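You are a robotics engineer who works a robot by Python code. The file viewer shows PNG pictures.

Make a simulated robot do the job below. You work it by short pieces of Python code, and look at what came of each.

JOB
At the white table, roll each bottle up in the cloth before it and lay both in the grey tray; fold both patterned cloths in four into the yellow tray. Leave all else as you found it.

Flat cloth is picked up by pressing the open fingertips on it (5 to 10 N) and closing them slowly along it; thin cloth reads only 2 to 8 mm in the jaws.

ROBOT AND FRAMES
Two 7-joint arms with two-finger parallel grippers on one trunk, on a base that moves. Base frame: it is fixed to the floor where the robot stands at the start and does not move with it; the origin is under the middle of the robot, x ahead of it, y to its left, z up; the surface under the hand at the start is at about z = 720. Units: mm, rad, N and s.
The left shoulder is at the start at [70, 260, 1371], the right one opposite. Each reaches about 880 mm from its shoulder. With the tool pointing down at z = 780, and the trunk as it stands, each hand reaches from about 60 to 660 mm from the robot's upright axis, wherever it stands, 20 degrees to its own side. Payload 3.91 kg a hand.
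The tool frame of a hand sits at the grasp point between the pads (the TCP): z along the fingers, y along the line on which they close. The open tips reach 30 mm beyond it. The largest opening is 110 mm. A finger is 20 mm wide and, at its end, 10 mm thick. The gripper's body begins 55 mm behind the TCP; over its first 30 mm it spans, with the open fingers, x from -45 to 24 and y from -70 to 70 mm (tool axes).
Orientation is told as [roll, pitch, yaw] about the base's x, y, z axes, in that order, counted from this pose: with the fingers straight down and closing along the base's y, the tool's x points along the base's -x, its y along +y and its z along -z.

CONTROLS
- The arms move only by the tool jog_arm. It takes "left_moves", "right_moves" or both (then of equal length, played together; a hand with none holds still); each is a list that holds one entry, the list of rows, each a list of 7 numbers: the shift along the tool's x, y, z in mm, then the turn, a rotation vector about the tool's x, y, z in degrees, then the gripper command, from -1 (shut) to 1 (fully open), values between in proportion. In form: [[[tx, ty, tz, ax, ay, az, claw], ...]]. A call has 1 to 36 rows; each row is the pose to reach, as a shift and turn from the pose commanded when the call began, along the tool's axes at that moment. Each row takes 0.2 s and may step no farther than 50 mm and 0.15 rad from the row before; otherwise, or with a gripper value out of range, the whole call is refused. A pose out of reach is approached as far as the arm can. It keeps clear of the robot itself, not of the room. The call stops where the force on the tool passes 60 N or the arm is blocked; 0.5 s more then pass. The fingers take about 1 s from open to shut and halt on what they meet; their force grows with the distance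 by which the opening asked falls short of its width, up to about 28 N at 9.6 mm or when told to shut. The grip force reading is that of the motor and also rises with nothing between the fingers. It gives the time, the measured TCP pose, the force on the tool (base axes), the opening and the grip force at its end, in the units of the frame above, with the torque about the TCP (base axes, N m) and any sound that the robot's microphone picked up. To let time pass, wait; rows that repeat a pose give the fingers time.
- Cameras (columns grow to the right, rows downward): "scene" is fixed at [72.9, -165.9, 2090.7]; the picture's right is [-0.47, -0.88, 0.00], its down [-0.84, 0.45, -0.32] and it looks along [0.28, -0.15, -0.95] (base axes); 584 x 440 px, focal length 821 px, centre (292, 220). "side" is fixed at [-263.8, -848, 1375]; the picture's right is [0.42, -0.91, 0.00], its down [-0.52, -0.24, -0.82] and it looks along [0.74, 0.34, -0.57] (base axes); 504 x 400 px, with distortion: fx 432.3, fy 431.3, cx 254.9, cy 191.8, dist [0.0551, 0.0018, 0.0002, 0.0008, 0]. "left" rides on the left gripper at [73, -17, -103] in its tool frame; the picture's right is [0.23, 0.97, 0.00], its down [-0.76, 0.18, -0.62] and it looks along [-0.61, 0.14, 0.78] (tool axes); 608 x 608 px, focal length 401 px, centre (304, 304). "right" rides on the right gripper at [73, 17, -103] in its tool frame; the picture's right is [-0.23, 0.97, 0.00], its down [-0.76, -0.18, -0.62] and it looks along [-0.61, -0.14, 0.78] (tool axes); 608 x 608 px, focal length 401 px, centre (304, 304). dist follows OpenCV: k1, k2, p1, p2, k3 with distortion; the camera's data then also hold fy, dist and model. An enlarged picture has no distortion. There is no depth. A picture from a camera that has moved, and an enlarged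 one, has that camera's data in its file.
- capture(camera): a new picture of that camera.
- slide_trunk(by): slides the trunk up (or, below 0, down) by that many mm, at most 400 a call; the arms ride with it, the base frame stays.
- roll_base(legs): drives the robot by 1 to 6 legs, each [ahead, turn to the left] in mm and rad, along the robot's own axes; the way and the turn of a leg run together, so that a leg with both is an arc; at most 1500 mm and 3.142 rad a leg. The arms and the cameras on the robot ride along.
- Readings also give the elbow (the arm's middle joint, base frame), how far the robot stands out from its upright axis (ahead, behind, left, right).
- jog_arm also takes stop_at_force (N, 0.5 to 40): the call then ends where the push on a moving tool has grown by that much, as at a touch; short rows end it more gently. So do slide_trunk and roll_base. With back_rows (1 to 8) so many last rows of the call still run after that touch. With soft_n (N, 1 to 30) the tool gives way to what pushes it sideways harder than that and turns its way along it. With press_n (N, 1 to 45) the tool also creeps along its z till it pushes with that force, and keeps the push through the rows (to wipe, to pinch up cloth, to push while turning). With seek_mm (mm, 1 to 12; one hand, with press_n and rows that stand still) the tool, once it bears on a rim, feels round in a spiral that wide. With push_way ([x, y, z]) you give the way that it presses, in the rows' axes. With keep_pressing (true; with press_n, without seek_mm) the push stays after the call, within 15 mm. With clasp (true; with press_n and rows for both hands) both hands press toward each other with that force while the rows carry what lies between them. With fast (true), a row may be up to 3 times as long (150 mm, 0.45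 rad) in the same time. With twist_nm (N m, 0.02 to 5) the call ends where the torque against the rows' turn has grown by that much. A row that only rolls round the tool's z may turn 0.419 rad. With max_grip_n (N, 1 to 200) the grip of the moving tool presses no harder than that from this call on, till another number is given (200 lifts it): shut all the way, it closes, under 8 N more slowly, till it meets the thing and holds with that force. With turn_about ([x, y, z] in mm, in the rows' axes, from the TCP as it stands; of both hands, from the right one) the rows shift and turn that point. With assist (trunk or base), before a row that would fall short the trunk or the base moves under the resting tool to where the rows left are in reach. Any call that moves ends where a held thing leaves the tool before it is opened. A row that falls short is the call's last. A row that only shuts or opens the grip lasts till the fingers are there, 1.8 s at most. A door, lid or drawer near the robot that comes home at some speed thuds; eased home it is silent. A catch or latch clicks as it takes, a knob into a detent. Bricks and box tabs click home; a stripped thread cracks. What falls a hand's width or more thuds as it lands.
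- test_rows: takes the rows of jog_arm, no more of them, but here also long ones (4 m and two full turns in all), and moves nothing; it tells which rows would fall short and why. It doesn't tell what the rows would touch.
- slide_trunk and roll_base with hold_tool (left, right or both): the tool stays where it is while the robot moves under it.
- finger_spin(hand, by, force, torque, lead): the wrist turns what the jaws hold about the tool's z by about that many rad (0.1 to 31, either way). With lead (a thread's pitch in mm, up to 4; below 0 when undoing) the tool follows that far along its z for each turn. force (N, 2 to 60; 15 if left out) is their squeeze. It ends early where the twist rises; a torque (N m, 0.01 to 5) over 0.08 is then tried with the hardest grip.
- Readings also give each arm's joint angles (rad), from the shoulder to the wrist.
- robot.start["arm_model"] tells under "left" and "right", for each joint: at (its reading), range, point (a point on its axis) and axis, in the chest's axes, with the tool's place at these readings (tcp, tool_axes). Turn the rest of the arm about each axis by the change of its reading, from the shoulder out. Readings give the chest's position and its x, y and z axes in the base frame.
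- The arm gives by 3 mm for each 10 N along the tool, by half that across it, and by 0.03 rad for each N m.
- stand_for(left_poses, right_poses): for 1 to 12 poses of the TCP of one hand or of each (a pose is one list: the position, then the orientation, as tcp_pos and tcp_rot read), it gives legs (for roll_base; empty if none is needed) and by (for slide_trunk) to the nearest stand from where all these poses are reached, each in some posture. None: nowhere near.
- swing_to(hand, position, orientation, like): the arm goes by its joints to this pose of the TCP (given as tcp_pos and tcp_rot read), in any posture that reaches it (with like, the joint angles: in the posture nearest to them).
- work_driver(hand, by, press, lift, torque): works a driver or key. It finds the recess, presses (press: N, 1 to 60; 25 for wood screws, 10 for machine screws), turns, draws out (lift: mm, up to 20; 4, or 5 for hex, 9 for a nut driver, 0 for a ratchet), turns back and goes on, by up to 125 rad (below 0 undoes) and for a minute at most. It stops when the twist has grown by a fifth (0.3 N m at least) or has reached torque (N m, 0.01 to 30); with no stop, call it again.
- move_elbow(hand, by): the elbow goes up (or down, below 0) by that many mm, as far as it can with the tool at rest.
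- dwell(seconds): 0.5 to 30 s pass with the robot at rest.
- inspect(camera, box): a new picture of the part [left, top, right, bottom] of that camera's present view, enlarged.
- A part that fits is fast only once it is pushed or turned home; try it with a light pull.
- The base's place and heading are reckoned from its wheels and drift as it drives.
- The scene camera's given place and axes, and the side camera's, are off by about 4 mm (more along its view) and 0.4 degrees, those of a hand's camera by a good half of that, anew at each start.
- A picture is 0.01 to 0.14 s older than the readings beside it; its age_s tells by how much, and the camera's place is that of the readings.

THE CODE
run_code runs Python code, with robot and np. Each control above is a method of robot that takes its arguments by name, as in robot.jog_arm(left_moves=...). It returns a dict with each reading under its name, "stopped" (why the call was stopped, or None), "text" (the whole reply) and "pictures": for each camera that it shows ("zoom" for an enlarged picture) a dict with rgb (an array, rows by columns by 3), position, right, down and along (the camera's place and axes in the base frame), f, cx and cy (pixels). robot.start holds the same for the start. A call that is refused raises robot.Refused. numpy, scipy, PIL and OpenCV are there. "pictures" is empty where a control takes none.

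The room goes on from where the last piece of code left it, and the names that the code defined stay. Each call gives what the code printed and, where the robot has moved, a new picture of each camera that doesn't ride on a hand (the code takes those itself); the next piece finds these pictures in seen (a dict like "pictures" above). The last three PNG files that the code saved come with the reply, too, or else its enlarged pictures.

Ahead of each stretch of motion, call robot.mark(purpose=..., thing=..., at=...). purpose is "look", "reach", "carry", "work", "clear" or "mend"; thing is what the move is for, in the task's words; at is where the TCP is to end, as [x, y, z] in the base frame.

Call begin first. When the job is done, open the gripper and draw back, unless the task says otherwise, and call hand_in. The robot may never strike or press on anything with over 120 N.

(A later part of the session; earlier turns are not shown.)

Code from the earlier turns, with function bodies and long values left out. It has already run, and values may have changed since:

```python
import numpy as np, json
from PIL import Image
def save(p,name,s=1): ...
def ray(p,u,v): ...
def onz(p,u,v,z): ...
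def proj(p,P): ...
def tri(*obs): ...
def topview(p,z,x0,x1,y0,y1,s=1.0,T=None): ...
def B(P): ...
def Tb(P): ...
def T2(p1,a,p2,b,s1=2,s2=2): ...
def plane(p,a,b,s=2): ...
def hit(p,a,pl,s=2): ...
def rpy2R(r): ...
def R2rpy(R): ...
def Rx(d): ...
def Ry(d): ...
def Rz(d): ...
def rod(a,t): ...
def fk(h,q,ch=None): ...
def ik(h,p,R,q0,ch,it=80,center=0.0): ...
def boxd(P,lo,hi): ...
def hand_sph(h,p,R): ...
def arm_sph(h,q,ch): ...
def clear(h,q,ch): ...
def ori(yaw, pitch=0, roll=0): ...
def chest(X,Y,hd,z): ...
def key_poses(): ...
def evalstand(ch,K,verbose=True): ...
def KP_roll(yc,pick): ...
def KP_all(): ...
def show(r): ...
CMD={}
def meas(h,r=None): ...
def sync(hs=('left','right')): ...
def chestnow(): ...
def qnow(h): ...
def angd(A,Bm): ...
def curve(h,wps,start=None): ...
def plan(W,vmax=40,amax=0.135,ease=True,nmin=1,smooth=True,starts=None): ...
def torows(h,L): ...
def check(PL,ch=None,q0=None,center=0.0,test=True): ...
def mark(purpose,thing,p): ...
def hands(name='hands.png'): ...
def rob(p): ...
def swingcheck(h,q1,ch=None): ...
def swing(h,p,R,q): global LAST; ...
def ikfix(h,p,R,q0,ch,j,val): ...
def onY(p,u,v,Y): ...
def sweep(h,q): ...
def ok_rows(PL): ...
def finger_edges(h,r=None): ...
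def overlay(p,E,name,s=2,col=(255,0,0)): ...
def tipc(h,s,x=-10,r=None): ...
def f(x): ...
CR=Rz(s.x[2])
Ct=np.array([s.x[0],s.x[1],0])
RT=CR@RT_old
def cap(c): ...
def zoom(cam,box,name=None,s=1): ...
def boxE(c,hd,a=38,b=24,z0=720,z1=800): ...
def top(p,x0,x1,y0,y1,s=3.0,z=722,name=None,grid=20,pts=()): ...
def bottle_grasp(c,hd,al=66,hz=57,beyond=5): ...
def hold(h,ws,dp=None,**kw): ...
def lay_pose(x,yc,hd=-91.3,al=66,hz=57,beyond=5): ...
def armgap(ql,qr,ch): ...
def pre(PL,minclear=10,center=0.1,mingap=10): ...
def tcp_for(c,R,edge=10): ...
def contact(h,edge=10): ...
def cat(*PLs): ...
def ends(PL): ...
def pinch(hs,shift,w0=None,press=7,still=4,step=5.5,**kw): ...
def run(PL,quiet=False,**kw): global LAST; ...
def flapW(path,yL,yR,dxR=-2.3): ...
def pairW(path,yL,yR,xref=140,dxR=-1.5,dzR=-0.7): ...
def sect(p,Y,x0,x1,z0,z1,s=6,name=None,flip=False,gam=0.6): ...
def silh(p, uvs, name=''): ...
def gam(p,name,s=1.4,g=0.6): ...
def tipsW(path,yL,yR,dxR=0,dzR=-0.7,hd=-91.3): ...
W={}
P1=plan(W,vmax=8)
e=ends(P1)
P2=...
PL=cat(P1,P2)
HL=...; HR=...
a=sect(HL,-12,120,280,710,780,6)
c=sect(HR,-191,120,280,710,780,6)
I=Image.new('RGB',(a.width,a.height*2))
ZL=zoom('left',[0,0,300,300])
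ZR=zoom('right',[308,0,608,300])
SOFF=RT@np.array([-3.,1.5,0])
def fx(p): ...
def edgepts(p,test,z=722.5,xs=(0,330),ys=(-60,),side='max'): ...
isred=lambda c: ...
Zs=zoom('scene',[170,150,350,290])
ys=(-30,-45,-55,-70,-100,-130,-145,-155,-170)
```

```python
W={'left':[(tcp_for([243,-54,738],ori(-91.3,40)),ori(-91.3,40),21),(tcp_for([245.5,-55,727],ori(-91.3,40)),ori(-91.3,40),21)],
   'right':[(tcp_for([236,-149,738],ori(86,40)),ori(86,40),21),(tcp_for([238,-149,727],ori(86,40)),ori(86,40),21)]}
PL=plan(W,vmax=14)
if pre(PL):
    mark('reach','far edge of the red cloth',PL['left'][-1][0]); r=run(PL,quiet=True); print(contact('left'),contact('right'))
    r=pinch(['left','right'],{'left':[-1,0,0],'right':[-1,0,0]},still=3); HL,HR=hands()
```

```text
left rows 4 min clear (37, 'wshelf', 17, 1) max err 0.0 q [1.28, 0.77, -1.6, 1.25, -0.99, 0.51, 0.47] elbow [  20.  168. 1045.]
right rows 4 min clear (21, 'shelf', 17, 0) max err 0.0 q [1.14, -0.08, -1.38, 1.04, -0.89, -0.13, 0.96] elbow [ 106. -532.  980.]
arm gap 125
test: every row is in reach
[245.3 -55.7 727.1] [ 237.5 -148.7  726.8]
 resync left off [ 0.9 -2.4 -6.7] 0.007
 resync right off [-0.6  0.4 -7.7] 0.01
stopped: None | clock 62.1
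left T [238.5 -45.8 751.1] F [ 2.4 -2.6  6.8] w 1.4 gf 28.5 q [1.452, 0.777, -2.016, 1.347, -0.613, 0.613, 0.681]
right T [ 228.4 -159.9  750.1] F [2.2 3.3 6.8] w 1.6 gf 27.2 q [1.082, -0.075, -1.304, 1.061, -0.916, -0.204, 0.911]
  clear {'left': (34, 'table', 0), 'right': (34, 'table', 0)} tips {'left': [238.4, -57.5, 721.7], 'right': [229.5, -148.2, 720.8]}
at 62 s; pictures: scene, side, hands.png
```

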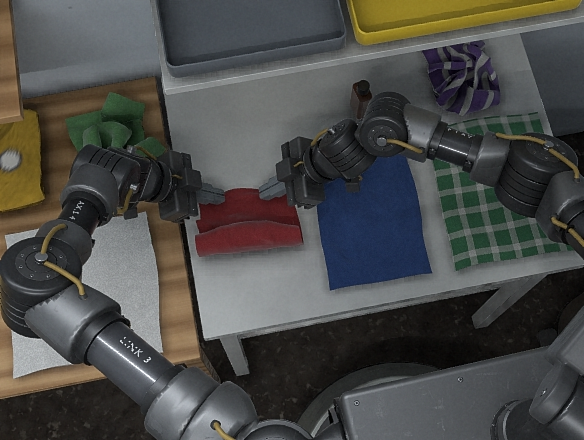

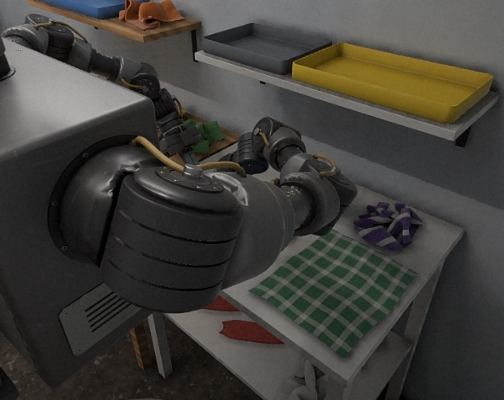

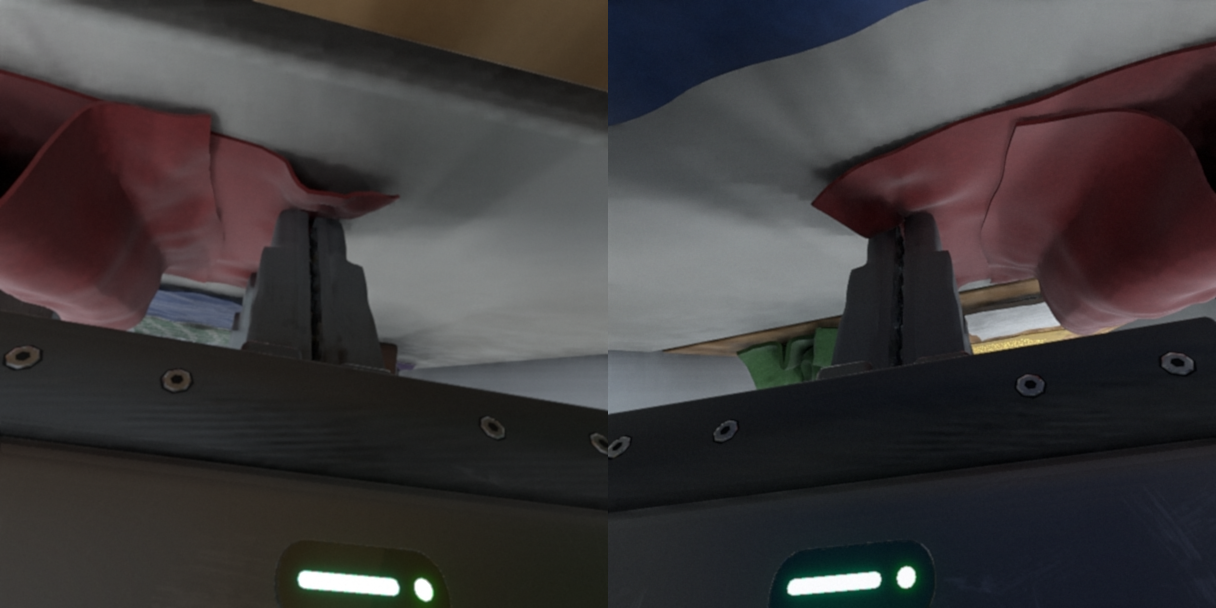

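```python
def bothW(path,yL,yR,dxR=0,dzR=0,hdL=-91.3,hdR=88.7):
    W={'left':[],'right':[]}
    for x,z,roll,lean,w in path:
        for h,y,a,dx,dz in (('left',yL,hdL,0,0),('right',yR,hdR,dxR,dzR)):
            Rr=Ry(roll)@ori(a,lean); W[h].append((tcp_for([x+dx,y,z+dz],Rr),Rr,w))
    return W
PL=plan(bothW([(232,740,-2,40,0),(210,765,-6,40,0),(184,780,-8,40,0),(172,799,-8,40,0),(158,813,-8,40,0)],-57,-147,dxR=-7,hdR=86),vmax=14)
if pre(PL):
    mark('work','red cloth round the green bottle',PL['left'][-1][0]); r=run(PL); HL,HR=hands()
    Zs=zoom('scene',[170,170,350,300]); gam(Zs,'z1.png',2)
```

```text
left rows 11 min clear (40, 'table', 0, 0) max err 0.0 q [1.21, 1.11, -1.35, 1.9, -0.98, 0.27, 0.69] elbow [ -76.  247. 1068.]
right rows 11 min clear (39, 'table', 0, 0) max err 0.0 q [1.26, 0.01, -1.46, 1.65, -0.94, -0.45, 1.4] elbow [ 125. -565. 1018.]
arm gap 121
test: every row is in reach
 resync left off [-0.9  1.9 -2.3] 0.004
 resync right off [-0.3  0.2 -2.6] 0.004
stopped: None | clock 64.7
left T [153.2 -43.5 839.9] F [ 0.9 -2.1 -0.3] w 1.2 gf 28.0 q [1.611, 1.101, -1.955, 1.918, -0.663, 0.33, 0.763]
right T [ 145.8 -158.4  839.4] F [ 0.6  2.5 -1. ] w 1.4 gf 27.6 q [1.107, -0.012, -1.253, 1.628, -1.101, -0.548, 1.29]
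  clear {'left': (121, 'table', 0), 'right': (95, 'shelf', 17)} tips {'left': [157.0, -55.1, 810.8], 'right': [150.7, -146.7, 810.4]}
at 65 s; pictures: scene, side, hands.png, z1.png
```

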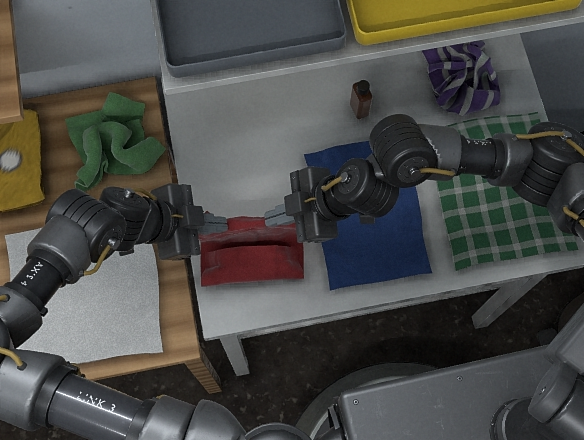

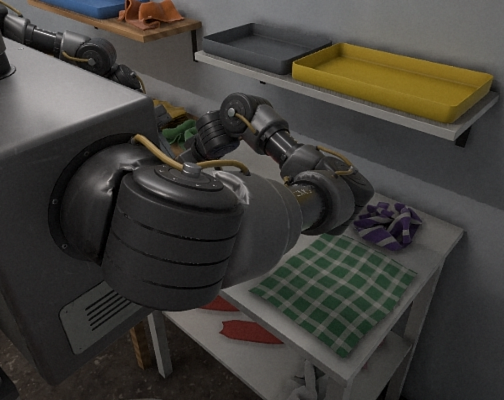

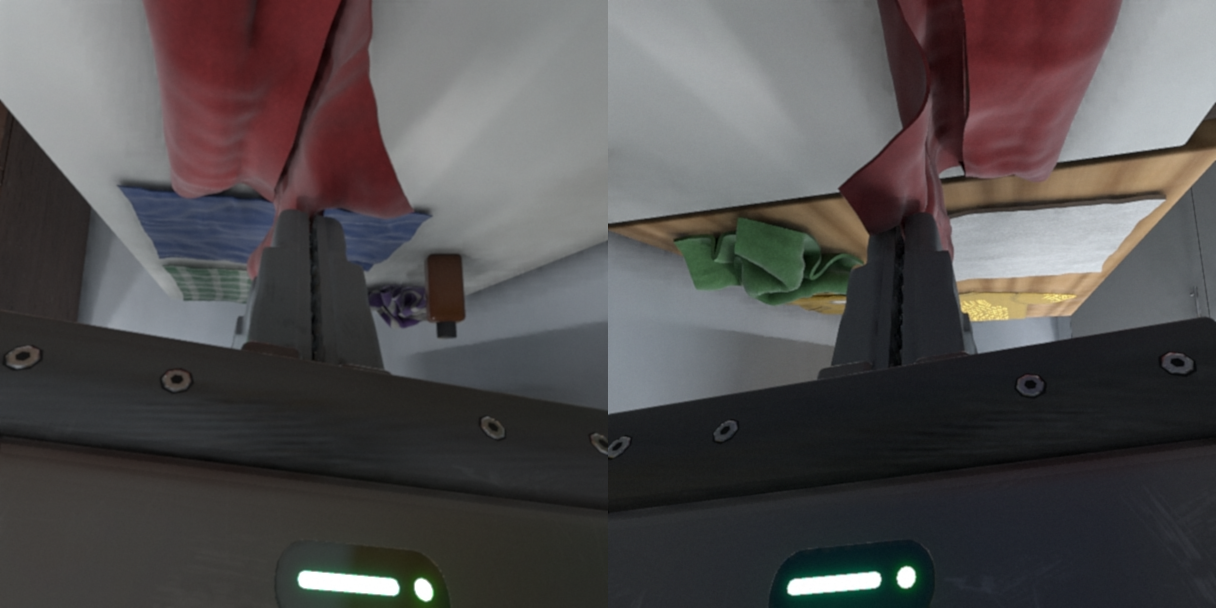

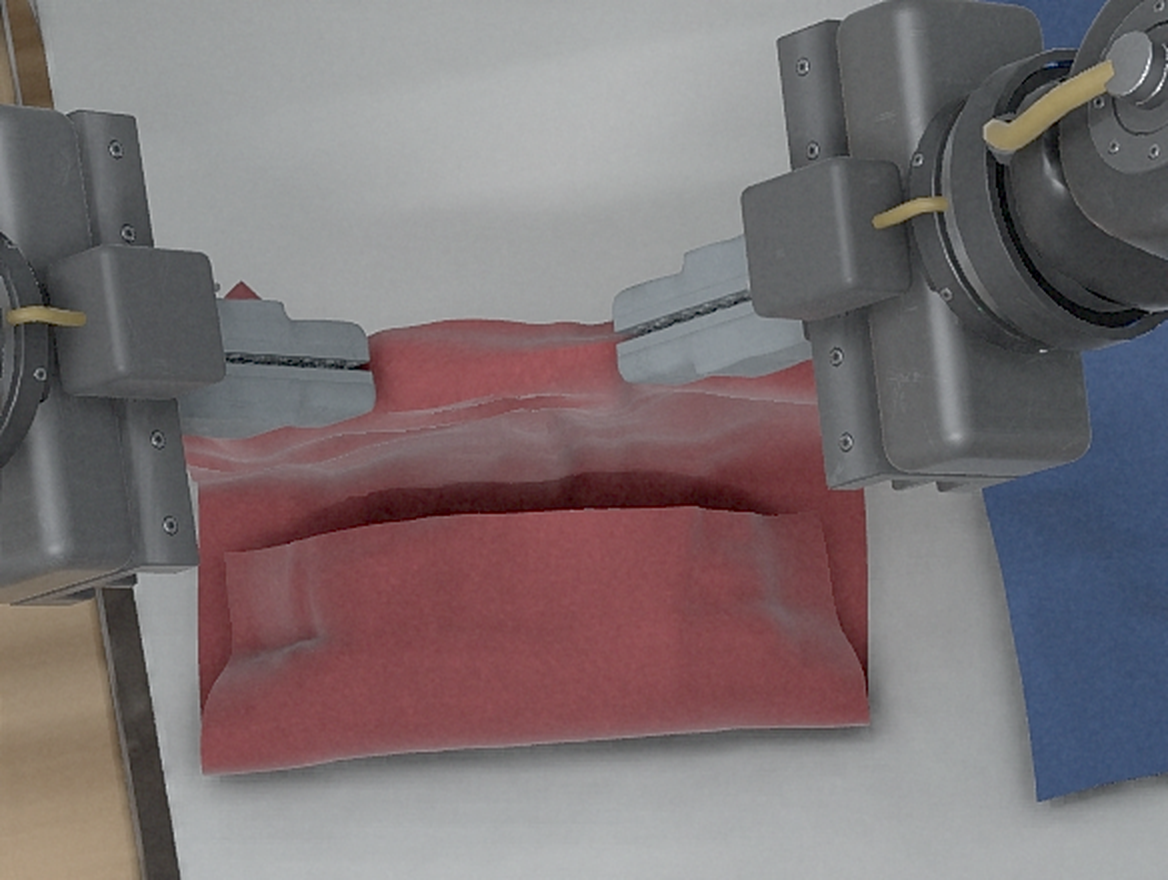

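```python
top(Zs,50,230,-230,20,4,z=745,name='z1.png')
ZL=zoom('left',[120,0,440,300]); ZR=zoom('right',[220,0,540,300]); gam(ZL,'z2.png'); gam(ZR,'z3.png')
```

```text
at 65 s; pictures: z1.png, z2.png, z3.png
```

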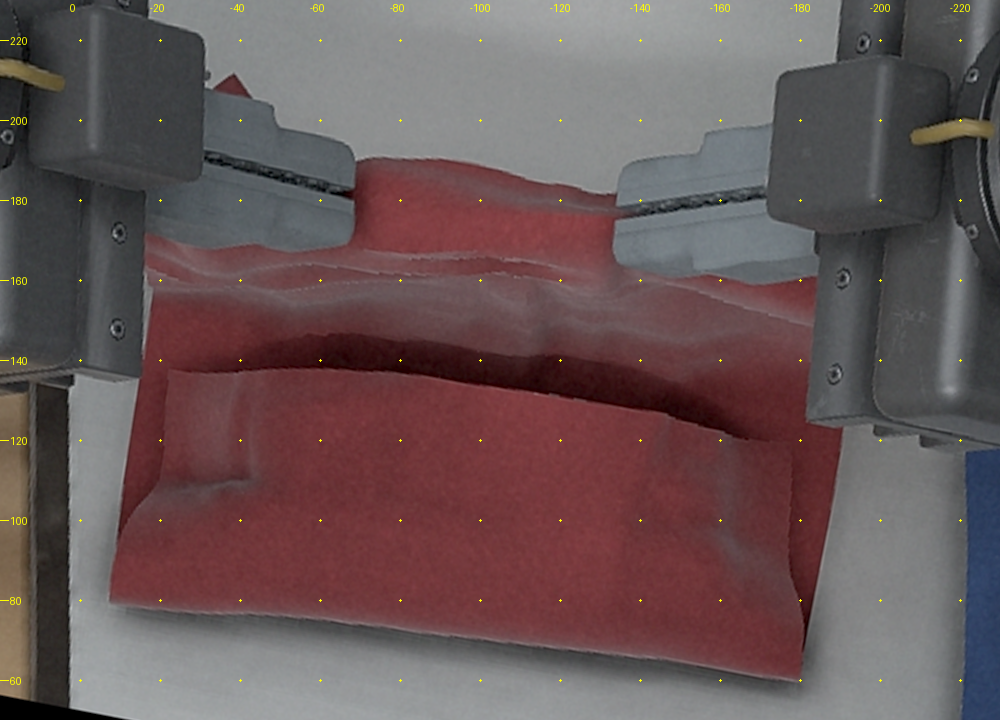

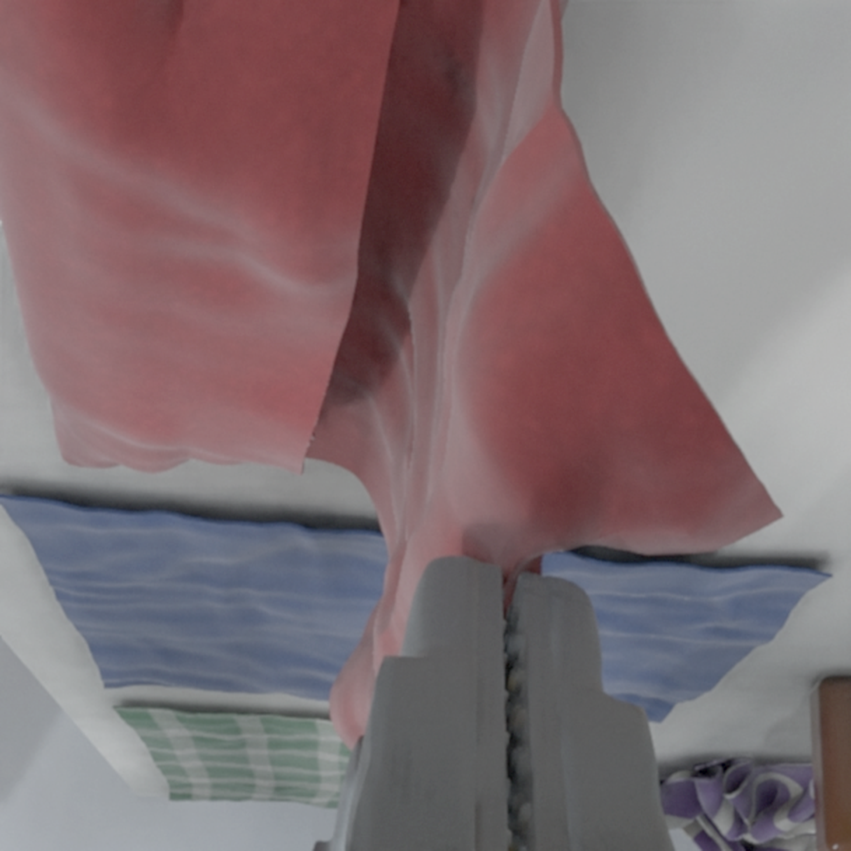

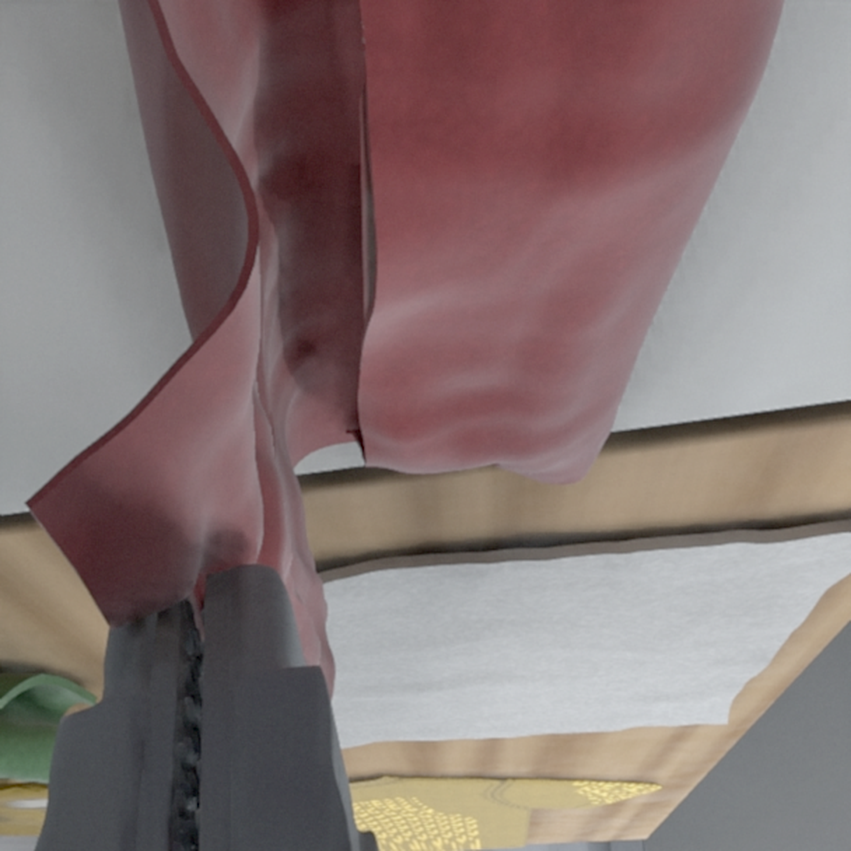

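```python
PL=plan(bothW([(130,812,-14,39,0),(98,800,-22,37,0),(70,772,-32,34,0),(56,745,-38,32,0),(54,731,-40,32,0)],-54,-143,dxR=-9,hdL=-94,hdR=85),vmax=16)
if pre(PL):
    mark('work','red cloth round the green bottle',PL['left'][-1][0]); r=run(PL); HL,HR=hands()
    Zs=zoom('scene',[170,200,350,330]); top(Zs,0,180,-230,20,4,z=740,name='z1.png')
```

```text
left rows 12 min clear (39, 'table', 0, 11) max err 0.0 q [0.15, 1.32, -0.93, 2.31, -0.2, -0.37, -0.09] elbow [-228.  279. 1019.]
right rows 12 min clear (33, 'table', 0, 11) max err 0.0 q [0.98, -0.13, -1.9, 1.86, -0.28, -1.41, 0.81] elbow [  66. -516.  917.]
arm gap 93
test: every row is in reach
stopped: None | clock 68.2
left T [ 34.5 -46.4 754.5] F [ 1.  -1.2 -0.2] w 1.0 gf 28.0 q [1.096, 1.337, -2.101, 2.307, 0.12, -0.367, -0.084]
right T [  24.5 -151.1  755. ] F [-0.   1.7 -1.1] w 1.4 gf 27.0 q [1.082, -0.239, -1.883, 1.827, -0.923, -1.365, 1.506]
  clear {'left': (38, 'table', 0), 'right': (34, 'table', 0)} tips {'left': [53.7, -53.9, 730.6], 'right': [44.7, -143.8, 731.9]}
at 68 s; pictures: scene, side, hands.png, z1.png
```

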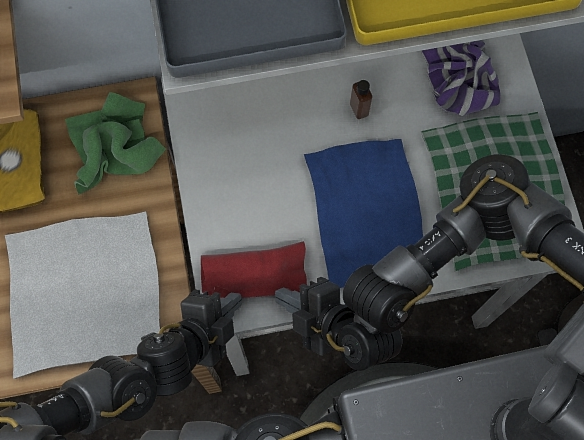

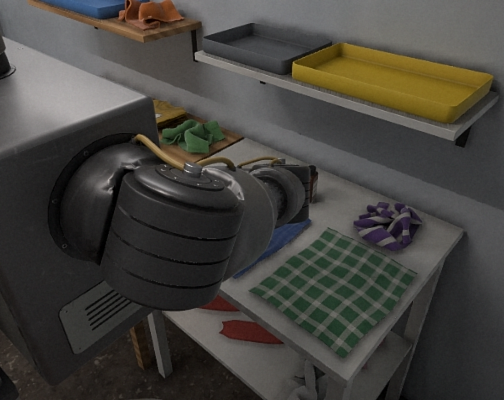

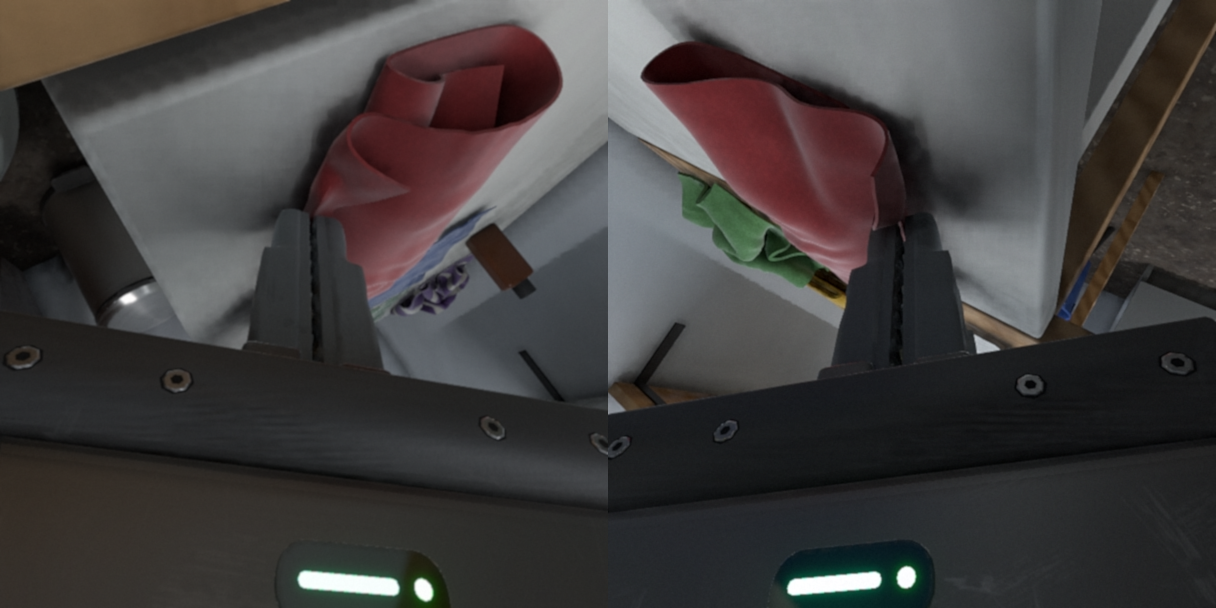

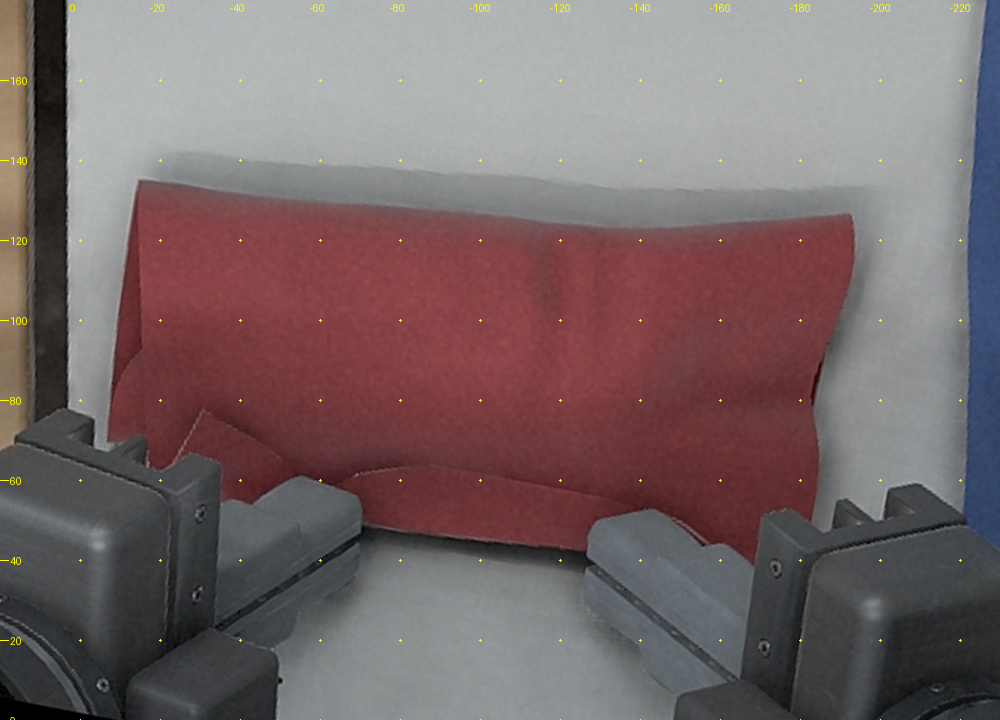

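```python
W={}
for h in CMD:
    p,R=CMD[h]; W[h]=[(p+[0,0,1.5],R,7),(p+[-8,0,1.5],R,8),(p+[-28,0,1],R,8),(p+[-34,0,16],R,14)]
P0={h:[W[h][0]]*2 for h in W}
PL=cat(P0,plan({h:W[h][1:] for h in W},starts=ends(P0),vmax=9))
if pre(PL):
    mark('clear','red cloth',PL['left'][-1][0]); r=run(PL); HL,HR=hands()
    Zs=zoom('scene',[170,200,350,330]); top(Zs,0,180,-230,20,4,z=735,name='z1.png')
```

```text
left rows 9 min clear (40, 'table', 0, 0) max err 0.0 q [0.08, 1.41, -0.99, 2.41, -0.07, -0.4, -0.15] elbow [-240.  287. 1047.]
right rows 9 min clear (34, 'table', 0, 0) max err 0.0 q [0.9, -0.16, -1.81, 1.93, -0.51, -1.53, 0.92] elbow [  46. -505.  896.]
arm gap 93
test: every row is in reach
stopped: None | clock 70.6
left T [  0.5 -47.1 771.1] F [ 0.8 -0.7  0.1] w 13.1 gf 0.1 q [1.045, 1.414, -2.105, 2.41, 0.155, -0.396, -0.168]
right T [  -9.1 -151.8  770.5] F [-0.2  1.4 -1.1] w 13.1 gf 0.0 q [0.84, -0.202, -1.669, 1.895, -1.082, -1.536, 1.346]
  clear {'left': (62, 'table', 0), 'right': (64, 'table', 0)} tips {'left': [19.8, -54.6, 747.2], 'right': [11.1, -144.3, 747.4]}
at 71 s; pictures: scene, side, hands.png, z1.png
```

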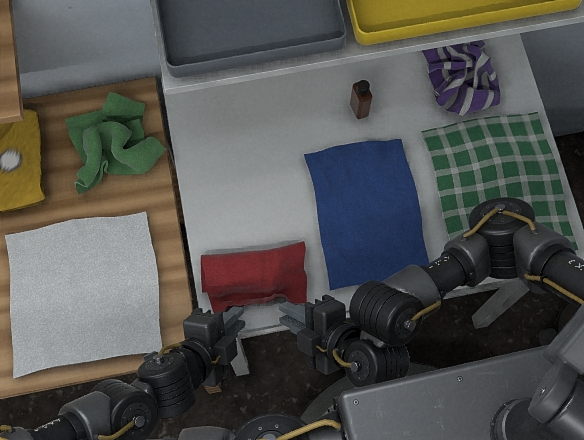

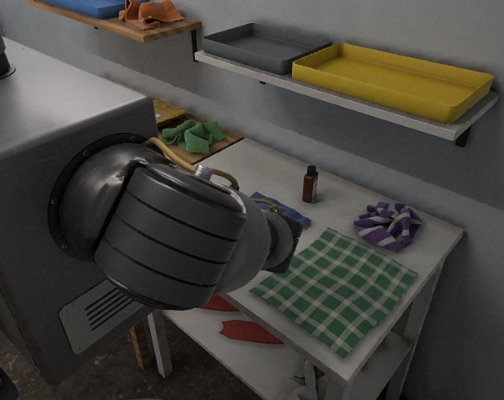

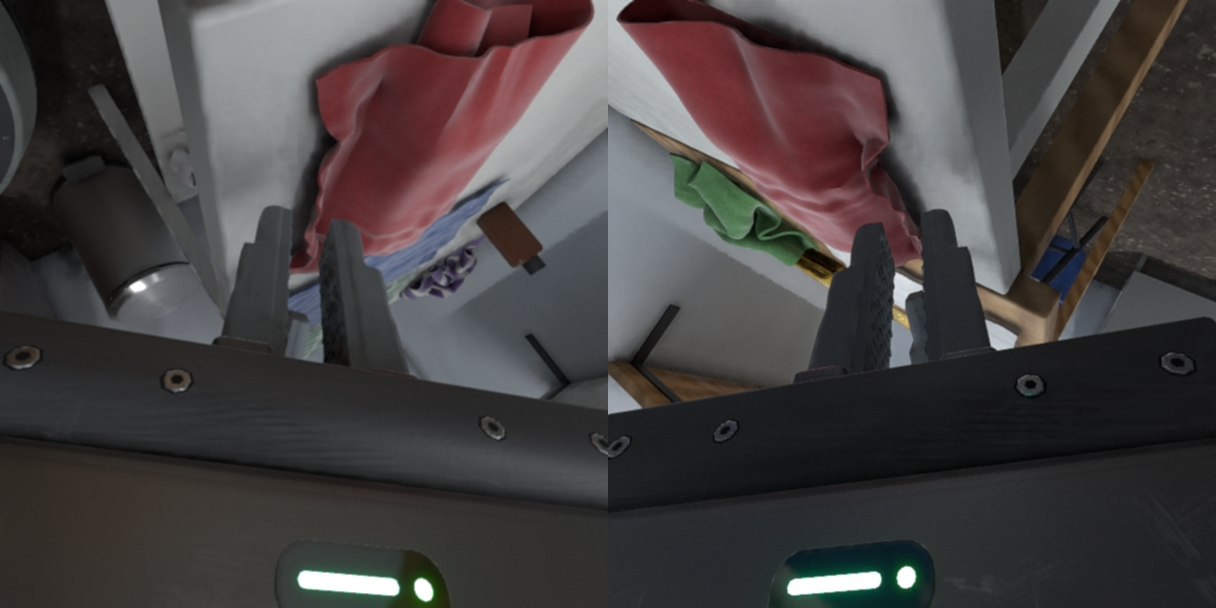

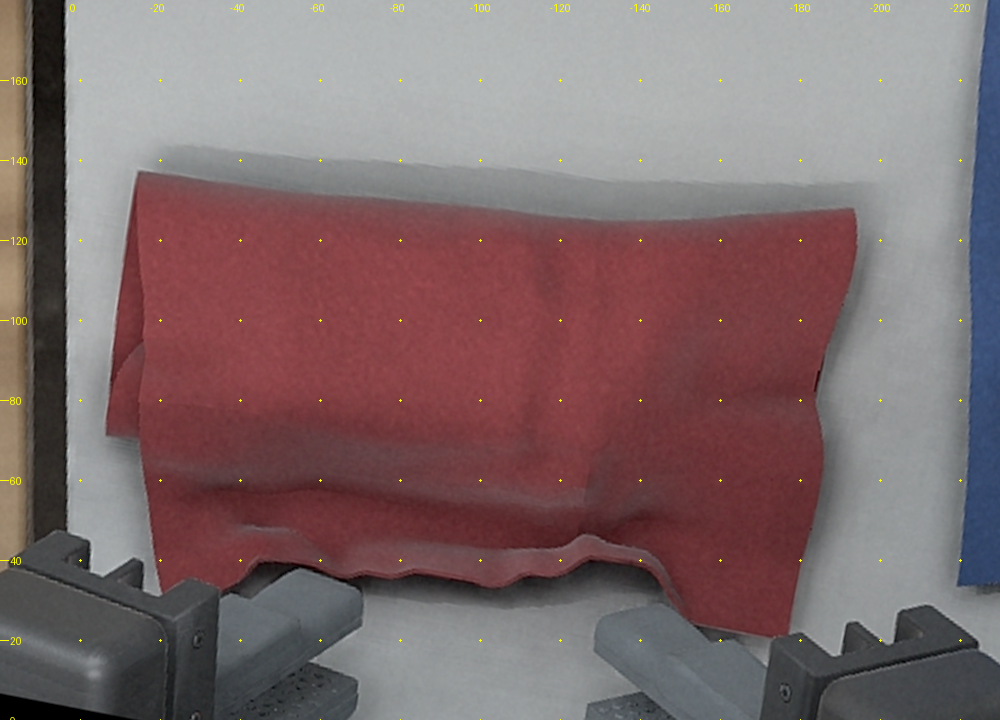

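```python
ch=chestnow()
for x,roll,lean in [(425,-25,15),(425,-15,15),(425,-10,20),(450,-30,15),(440,-30,20),(360,0,15)]:
    R=Ry(roll)@ori(-90,lean); p=tcp_for([x,-155,1056],R); q,ep,er=ik('left',p,R,[1.5,0.4,-1.5,1.1,-1.1,-0.1,0.7],ch,center=0.1)
    print(x,roll,lean,round(ep,1),round(er,1),clear('left',q,ch),q.round(2).tolist(),fk('left',q,ch)[2][3])
RG=ori(-94.5,18); RW=ori(65,45)
PL=plan({'left':[(tcp_for([45,-66,772],Ry(-25)@ori(-94,27)),Ry(-25)@ori(-94,27),50),(tcp_for([95,-93,765],RG),RG,86),(tcp_for([97,-95,745],RG),RG,86)],
         'right':[(np.array([-2,-215,795.]),Ry(-30)@ori(82,35),20),(np.array([30,-400,815.]),Ry(-8)@ori(72,42),20),(np.array([45,-490,815.]),RW,20)]})
good=pre(PL)
if good:
    mark('reach','green bottle rolled in the red cloth',tcp_for([97,-95,730],RG)); r=run(PL); HL=cap('left'); gam(HL,'z1.png',1.4,0.8)
    Zs=zoom('scene',[170,200,350,330]); top(Zs,0,180,-230,20,4,z=735,name='z2.png')
```

```text
425 -25 15 0.0 0.0 (27, 'rimf', 2) [1.94, 0.3, -1.68, 0.97, -1.25, 0.24, 0.67] [  93.1   10.2 1261.8]
425 -15 15 0.0 0.0 (46, 'rimf', 2) [2.04, 0.09, -2.24, 0.69, -1.08, 0.84, 0.74] [  94.6  -63.  1287. ]
425 -10 20 0.0 0.0 (42, 'wall', 10) [2.04, 0.06, -2.46, 0.64, -0.8, 1.13, 0.93] [  96.9  -66.4 1282.2]
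450 -30 15 0.0 0.0 (31, 'rimf', 2) [1.89, 0.3, -1.62, 0.93, -1.21, 0.14, 0.61] [  98.1    9.6 1248. ]
440 -30 20 0.0 0.0 (24, 'rimf', 2) [1.88, 0.37, -1.58, 1.02, -1.17, 0.17, 0.62] [  92.2   36.7 1240.8]
360 0 15 0.0 0.0 (57, 'rimf', 2) [2.13, 0.06, -2.48, 0.83, -0.99, 1.17, 0.9] [  81.9  -68.  1313.2]
left rows 11 min clear (72, 'table', 0, 0) max err 0.0 q [1.37, 0.86, -1.68, 2.09, -1.13, -0.09, 1.05] elbow [   3.  193. 1074.]
right rows 11 min clear (30, 'table', 22, 2) max err 30.2 q [0.05, 0.21, -0.62, 2.48, 1.44, -1.98, -1.63] elbow [-188. -662.  760.]
arm gap 103
test: right hand would fall short: row 9, 10, 11 (row 9: joint 4, 6 at its end (1 is at the shoulder); short by 30.0 mm and 0.052 rad; another posture of the arm reaches the last pose; with assist the robot looks for a place from which the rows are in reach)
at 71 s; pictures: scene, side
```

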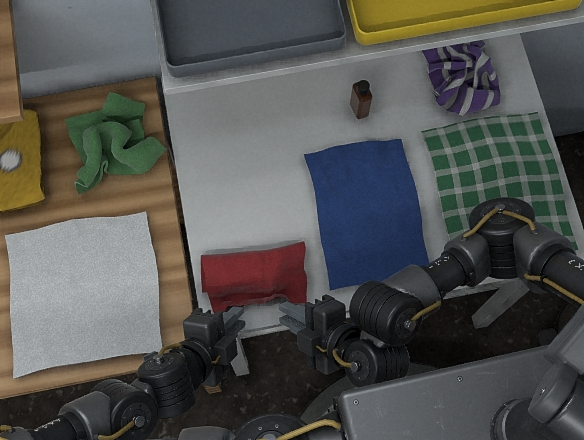

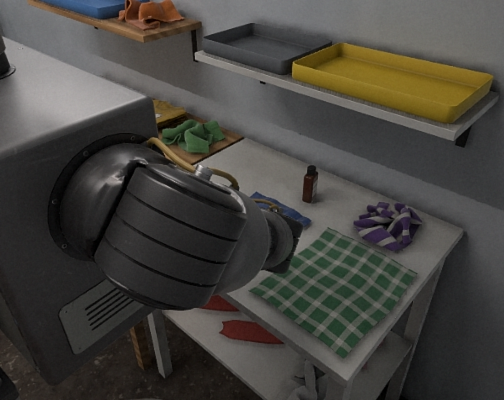

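```python
RW=ori(85,38)
PL=plan({'left':[(tcp_for([45,-66,772],Ry(-22)@ori(-94,27)),Ry(-22)@ori(-94,27),50),(tcp_for([95,-93,765],RG),RG,86),(tcp_for([97,-95,745],RG),RG,86)],
         'right':[(np.array([25,-205,800.]),Ry(-16)@ori(85,34),21),(np.array([62,-380,812.]),RW,21),(np.array([65,-490,812.]),RW,21)]})
good=pre(PL)
if good:
    mark('reach','green bottle rolled in the red cloth',tcp_for([97,-95,730],RG)); r=run(PL); HL=cap('left'); gam(HL,'z1.png',1.4,0.8)
    Zs=zoom('scene',[170,200,350,330]); top(Zs,0,180,-230,20,4,z=735,name='z2.png')
```

```text
left rows 12 min clear (70, 'table', 0, 0) max err 0.0 q [1.37, 0.86, -1.68, 2.09, -1.13, -0.09, 1.05] elbow [   3.  193. 1074.]
right rows 12 min clear (33, 'table', 22, 1) max err 45.3 q [0.21, 0.37, -0.93, 2.48, 1.44, -1.98, -1.61] elbow [-137. -713.  782.]
arm gap 95
test: right hand would fall short: row 7, 8, 9, 10, 11, 12 (row 7: joint 6 at its end (1 is at the shoulder); short by 16.0 mm and 0.017 rad; another posture of the arm reaches the last pose; with assist the robot looks for a place from which the rows are in reach)
at 71 s; pictures: scene, side
```

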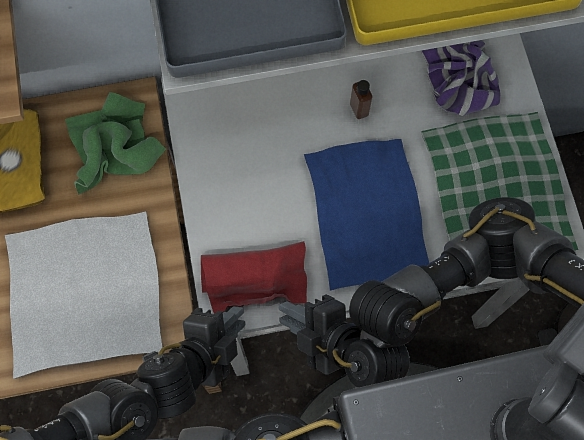

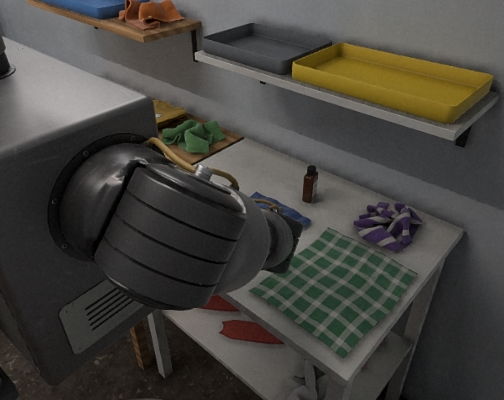

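```python
LW=[(tcp_for([30,-58,760],Ry(-30)@ori(-94,30)),Ry(-30)@ori(-94,30),30),(tcp_for([58,-72,772],Ry(-15)@ori(-94,24)),Ry(-15)@ori(-94,24),60),(tcp_for([95,-93,765],RG),RG,86),(tcp_for([97,-95,745],RG),RG,86)]
for first in [(np.array([10,-158,790.]),Ry(-22)@ori(85,32)),(np.array([15,-165,790.]),Ry(-18)@ori(85,38)),(np.array([10,-160,785.]),Ry(-20)@ori(88,30))]:
    PL=plan({'left':LW,'right':[(first[0],first[1],21),(np.array([50,-230,805.]),Ry(-4)@ori(86,38),21),(np.array([70,-380,812.]),RW,21),(np.array([75,-480,812.]),RW,21)]})
    good=pre(PL)
    if good: break
if good:
    mark('reach','green bottle rolled in the red cloth',tcp_for([97,-95,730],RG)); r=run(PL); HL=cap('left'); gam(HL,'z1.png',1.4,0.8)
    Zs=zoom('scene',[170,200,350,330]); top(Zs,0,180,-230,20,4,z=735,name='z2.png')
```

```text
left rows 13 min clear (67, 'table', 0, 0) max err 0.0 q [1.37, 0.86, -1.68, 2.09, -1.13, -0.09, 1.05] elbow [   3.  193. 1074.]
right rows 13 min clear (32, 'table', 22, 1) max err 57.9 q [0.24, 0.37, -0.96, 2.48, 1.44, -1.98, -1.57] elbow [-126. -711.  785.]
arm gap 92
test: right hand would fall short: row 3, 4, 5, 6, 7, 8, 9, 10, 11, 12, 13 (row 3: the arm would meet the robot's body; short by 11.0 mm and 0.105 rad; another posture of the arm reaches the last pose; with assist the robot looks for a place from which the rows are in reach)
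left rows 13 min clear (66, 'table', 0, 0) max err 0.0 q [1.37, 0.86, -1.68, 2.09, -1.13, -0.09, 1.05] elbow [   3.  193. 1074.]
right rows 13 min clear (36, 'table', 22, 1) max err 57.8 q [0.24, 0.37, -0.96, 2.48, 1.44, -1.98, -1.57] elbow [-126. -711.  785.]
arm gap 93
test: every row is in reach
stopped: None | clock 73.7
left T [ 97.  -95.6 776.7] F [ 0.6 -0.3  0.1] w 85.7 gf 0.1 q [1.581, 0.826, -2.014, 2.096, -0.901, -0.061, 1.08]
right T [  75.  -481.4  812.5] F [ 0.2  0.9 -0.6] w 20.0 gf 0.0 q [0.925, 0.864, -1.131, 2.293, -1.11, -0.225, 1.293]
  clear {'left': (103, 'table', 10), 'right': (101, 'table', 0)} tips {'left': [97.0, -95.4, 745.1], 'right': [75.9, -471.0, 782.7]}
at 74 s; pictures: scene, side, z1.png, z2.png
```

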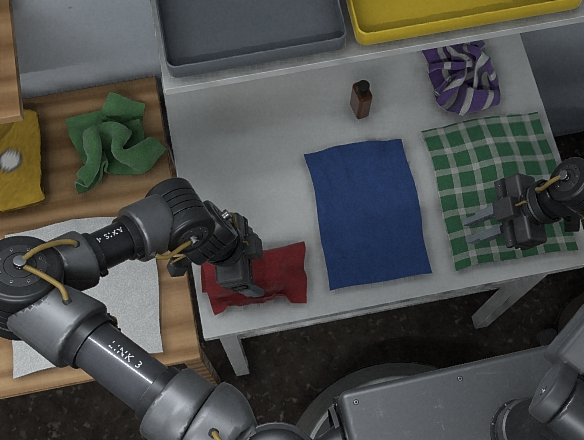

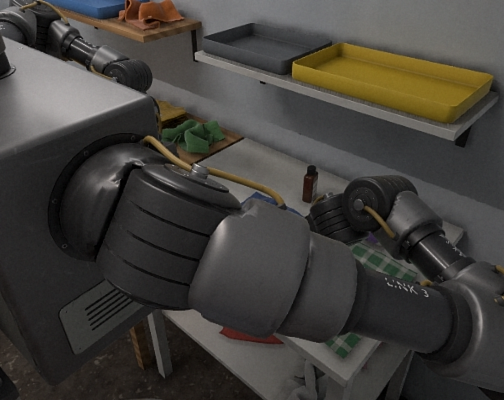

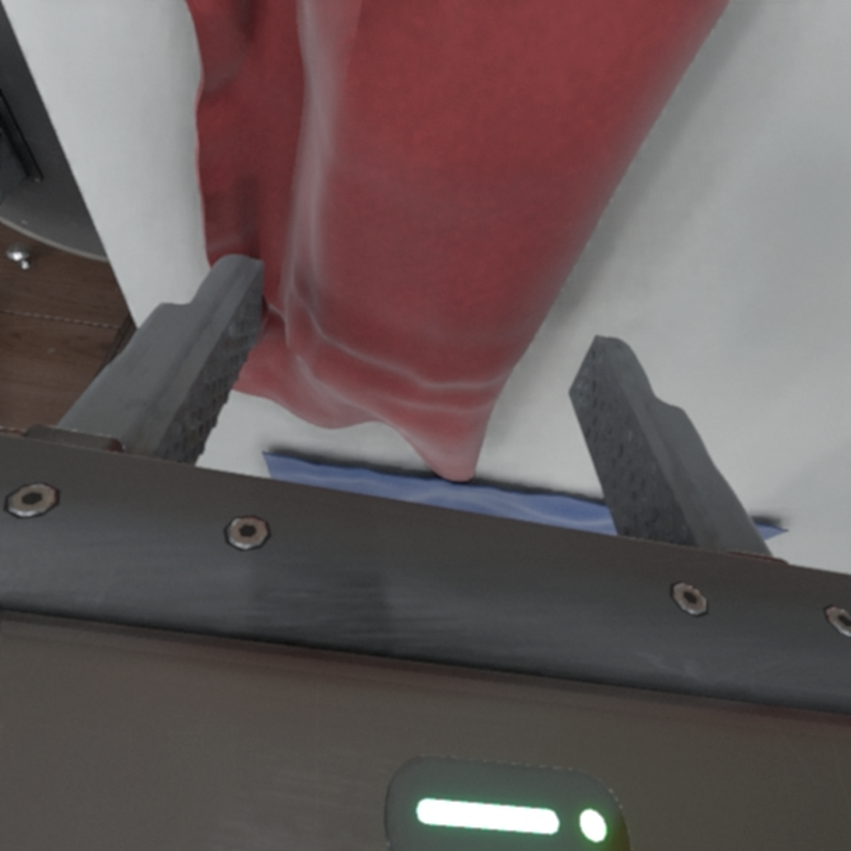

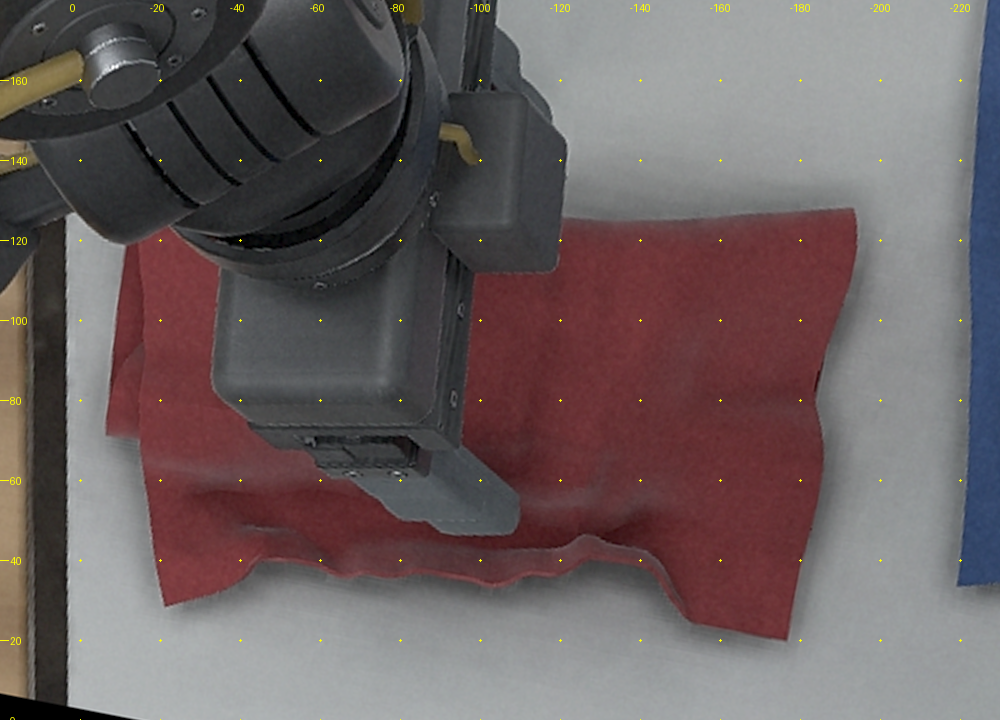

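```python
from scipy.ndimage import gaussian_filter
def sweepz(p1,p2,x0,x1,y0,y1,zs,s=2,sig=(1.2,6),win=10):
    sc=[]
    for z in zs:
        ims=[]
        for p in (p1,p2):
            g=np.log(topview(p,z,x0,x1,y0,y1,s,T=B).astype(float).sum(2)+20); g=gaussian_filter(g,sig[0])-gaussian_filter(g,sig[1]); ims.append(g)
        a,b=ims; sc.append(gaussian_filter(a*b,win)/np.sqrt(gaussian_filter(a*a,win)*gaussian_filter(b*b,win)+1e-12))
    sc=np.array(sc); return np.array(zs)[sc.argmax(0)],sc.max(0)
Zs=zoom('scene',[225,235,325,315]); ZL=zoom('left',[130,0,480,350])
zz,cc=sweepz(Zs,ZL,30,140,-190,-100,np.arange(718,772,1.))
np.set_printoptions(linewidth=200)
print('Y   ',list(range(-110,-190,-10)))
for x in range(135,30,-5): print(x,['%d(%.1f)'%(zz[int((140-x)*2),int((-100-y)*2)],cc[int((140-x)*2),int((-100-y)*2)]) for y in range(-110,-190,-10)])
a=sect(ZL,-95,30,150,715,775,6); b=sect(ZL,-140,30,150,715,775,6); I=Image.new('RGB',(a.width,a.height*2)); I.paste(a,(0,0)); I.paste(b,(0,a.height)); I.save('z1.png')
```

```text
Y    [-110, -120, -130, -140, -150, -160, -170, -180]
135 ['771(0.0)', '742(0.0)', '742(0.4)', '740(0.8)', '736(0.9)', '734(0.9)', '731(0.9)', '727(0.9)']
130 ['771(0.0)', '741(0.1)', '743(0.5)', '742(0.8)', '737(0.9)', '734(0.9)', '731(0.9)', '727(0.9)']
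125 ['718(0.1)', '741(0.2)', '745(0.7)', '745(0.8)', '737(0.8)', '735(0.9)', '731(0.9)', '727(0.9)']
120 ['718(0.2)', '749(0.3)', '746(0.7)', '745(0.8)', '742(0.7)', '736(0.8)', '733(0.9)', '728(0.8)']
115 ['723(0.2)', '749(0.4)', '756(0.7)', '747(0.6)', '743(0.7)', '739(0.7)', '735(0.7)', '732(0.5)']
110 ['749(0.3)', '759(0.5)', '757(0.6)', '747(0.4)', '746(0.5)', '741(0.5)', '741(0.3)', '719(0.2)']
105 ['749(0.4)', '749(0.5)', '758(0.4)', '747(0.3)', '744(0.5)', '742(0.3)', '725(0.2)', '719(0.2)']
100 ['758(0.3)', '758(0.5)', '748(0.5)', '736(0.4)', '735(0.4)', '723(0.3)', '748(0.2)', '746(0.4)']
95 ['745(0.3)', '758(0.5)', '748(0.5)', '736(0.5)', '723(0.6)', '723(0.4)', '747(0.4)', '746(0.7)']
90 ['745(0.4)', '757(0.4)', '768(0.3)', '746(0.5)', '723(0.6)', '722(0.3)', '747(0.4)', '747(0.7)']
85 ['745(0.5)', '757(0.4)', '721(0.4)', '768(0.4)', '723(0.5)', '722(0.3)', '747(0.3)', '747(0.7)']
80 ['745(0.5)', '745(0.4)', '721(0.4)', '769(0.4)', '761(0.3)', '722(0.3)', '748(0.3)', '747(0.6)']
75 ['745(0.5)', '745(0.4)', '721(0.3)', '770(0.4)', '762(0.4)', '722(0.2)', '748(0.4)', '748(0.7)']
70 ['744(0.4)', '744(0.3)', '738(0.4)', '771(0.3)', '763(0.4)', '763(0.2)', '748(0.4)', '747(0.7)']
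65 ['743(0.3)', '754(0.3)', '737(0.3)', '718(0.4)', '729(0.4)', '763(0.2)', '747(0.3)', '747(0.8)']
60 ['735(0.3)', '735(0.5)', '735(0.3)', '733(0.4)', '729(0.5)', '723(0.2)', '747(0.4)', '746(0.7)']
55 ['735(0.3)', '734(0.5)', '767(0.3)', '730(0.3)', '729(0.4)', '725(0.3)', '747(0.5)', '746(0.8)']
50 ['728(0.2)', '764(0.4)', '768(0.5)', '768(0.1)', '765(0.3)', '762(0.3)', '724(0.4)', '724(0.6)']
45 ['728(0.3)', '764(0.3)', '770(0.5)', '771(0.1)', '768(0.2)', '762(0.3)', '723(0.4)', '723(0.7)']
40 ['733(0.3)', '764(0.2)', '766(0.4)', '771(0.2)', '768(0.3)', '768(0.2)', '723(0.4)', '723(0.8)']
35 ['733(0.7)', '718(0.3)', '730(0.5)', '733(0.3)', '719(0.5)', '769(0.3)', '723(0.5)', '723(0.9)']
at 74 s; pictures: z1.png
```

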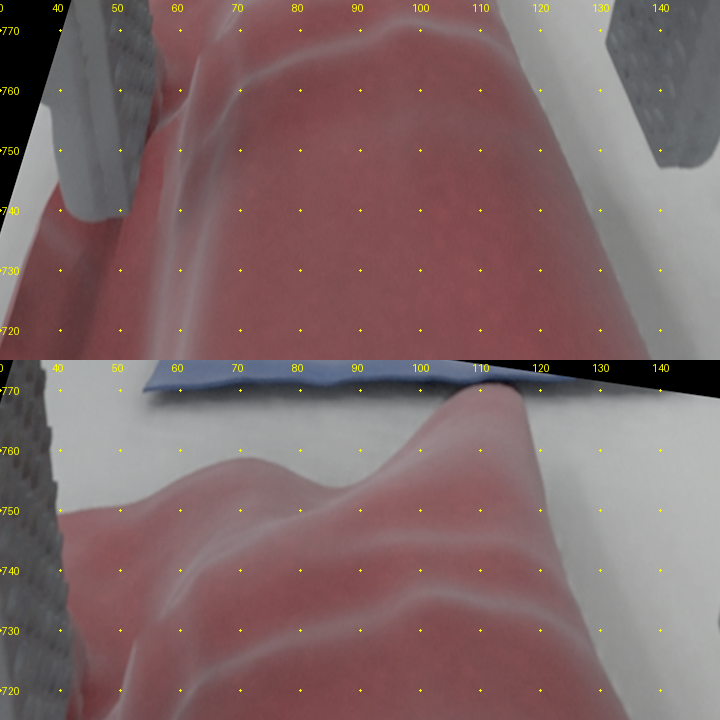

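```python
p=tcp_for([96,-95,730],RG)
P1=plan({'left':[(p,RG,86)]},vmax=9)
P2={'left':[(p+[6.5*i/5,0,0],RG,w) for i,w in zip(range(1,7),(78,70,62,54,46,0))]}
r=run(cat(P1,P2),max_grip_n=16)
HL=cap('left'); gam(HL,'z1.png',1.4,0.8); Zs=zoom('scene',[170,200,350,330]); top(Zs,0,180,-230,20,4,z=735,name='z2.png')
```

```text
stopped: None | clock 76.0
left T [103.9 -95.7 761.6] F [ 0.9 -0.8  0. ] w 45.5 gf 0.4 q [1.545, 0.81, -2.012, 2.044, -0.885, -0.063, 1.042]
right T [  75.4 -481.2  812.3] F [ 0.2  1.  -0.5] w 20.0 gf 0.1 q [0.927, 0.862, -1.131, 2.292, -1.11, -0.225, 1.293]
  clear {'left': (88, 'table', 10)} tips {'left': [103.9, -95.6, 730.0]}
at 76 s; pictures: scene, side, z1.png, z2.png
```

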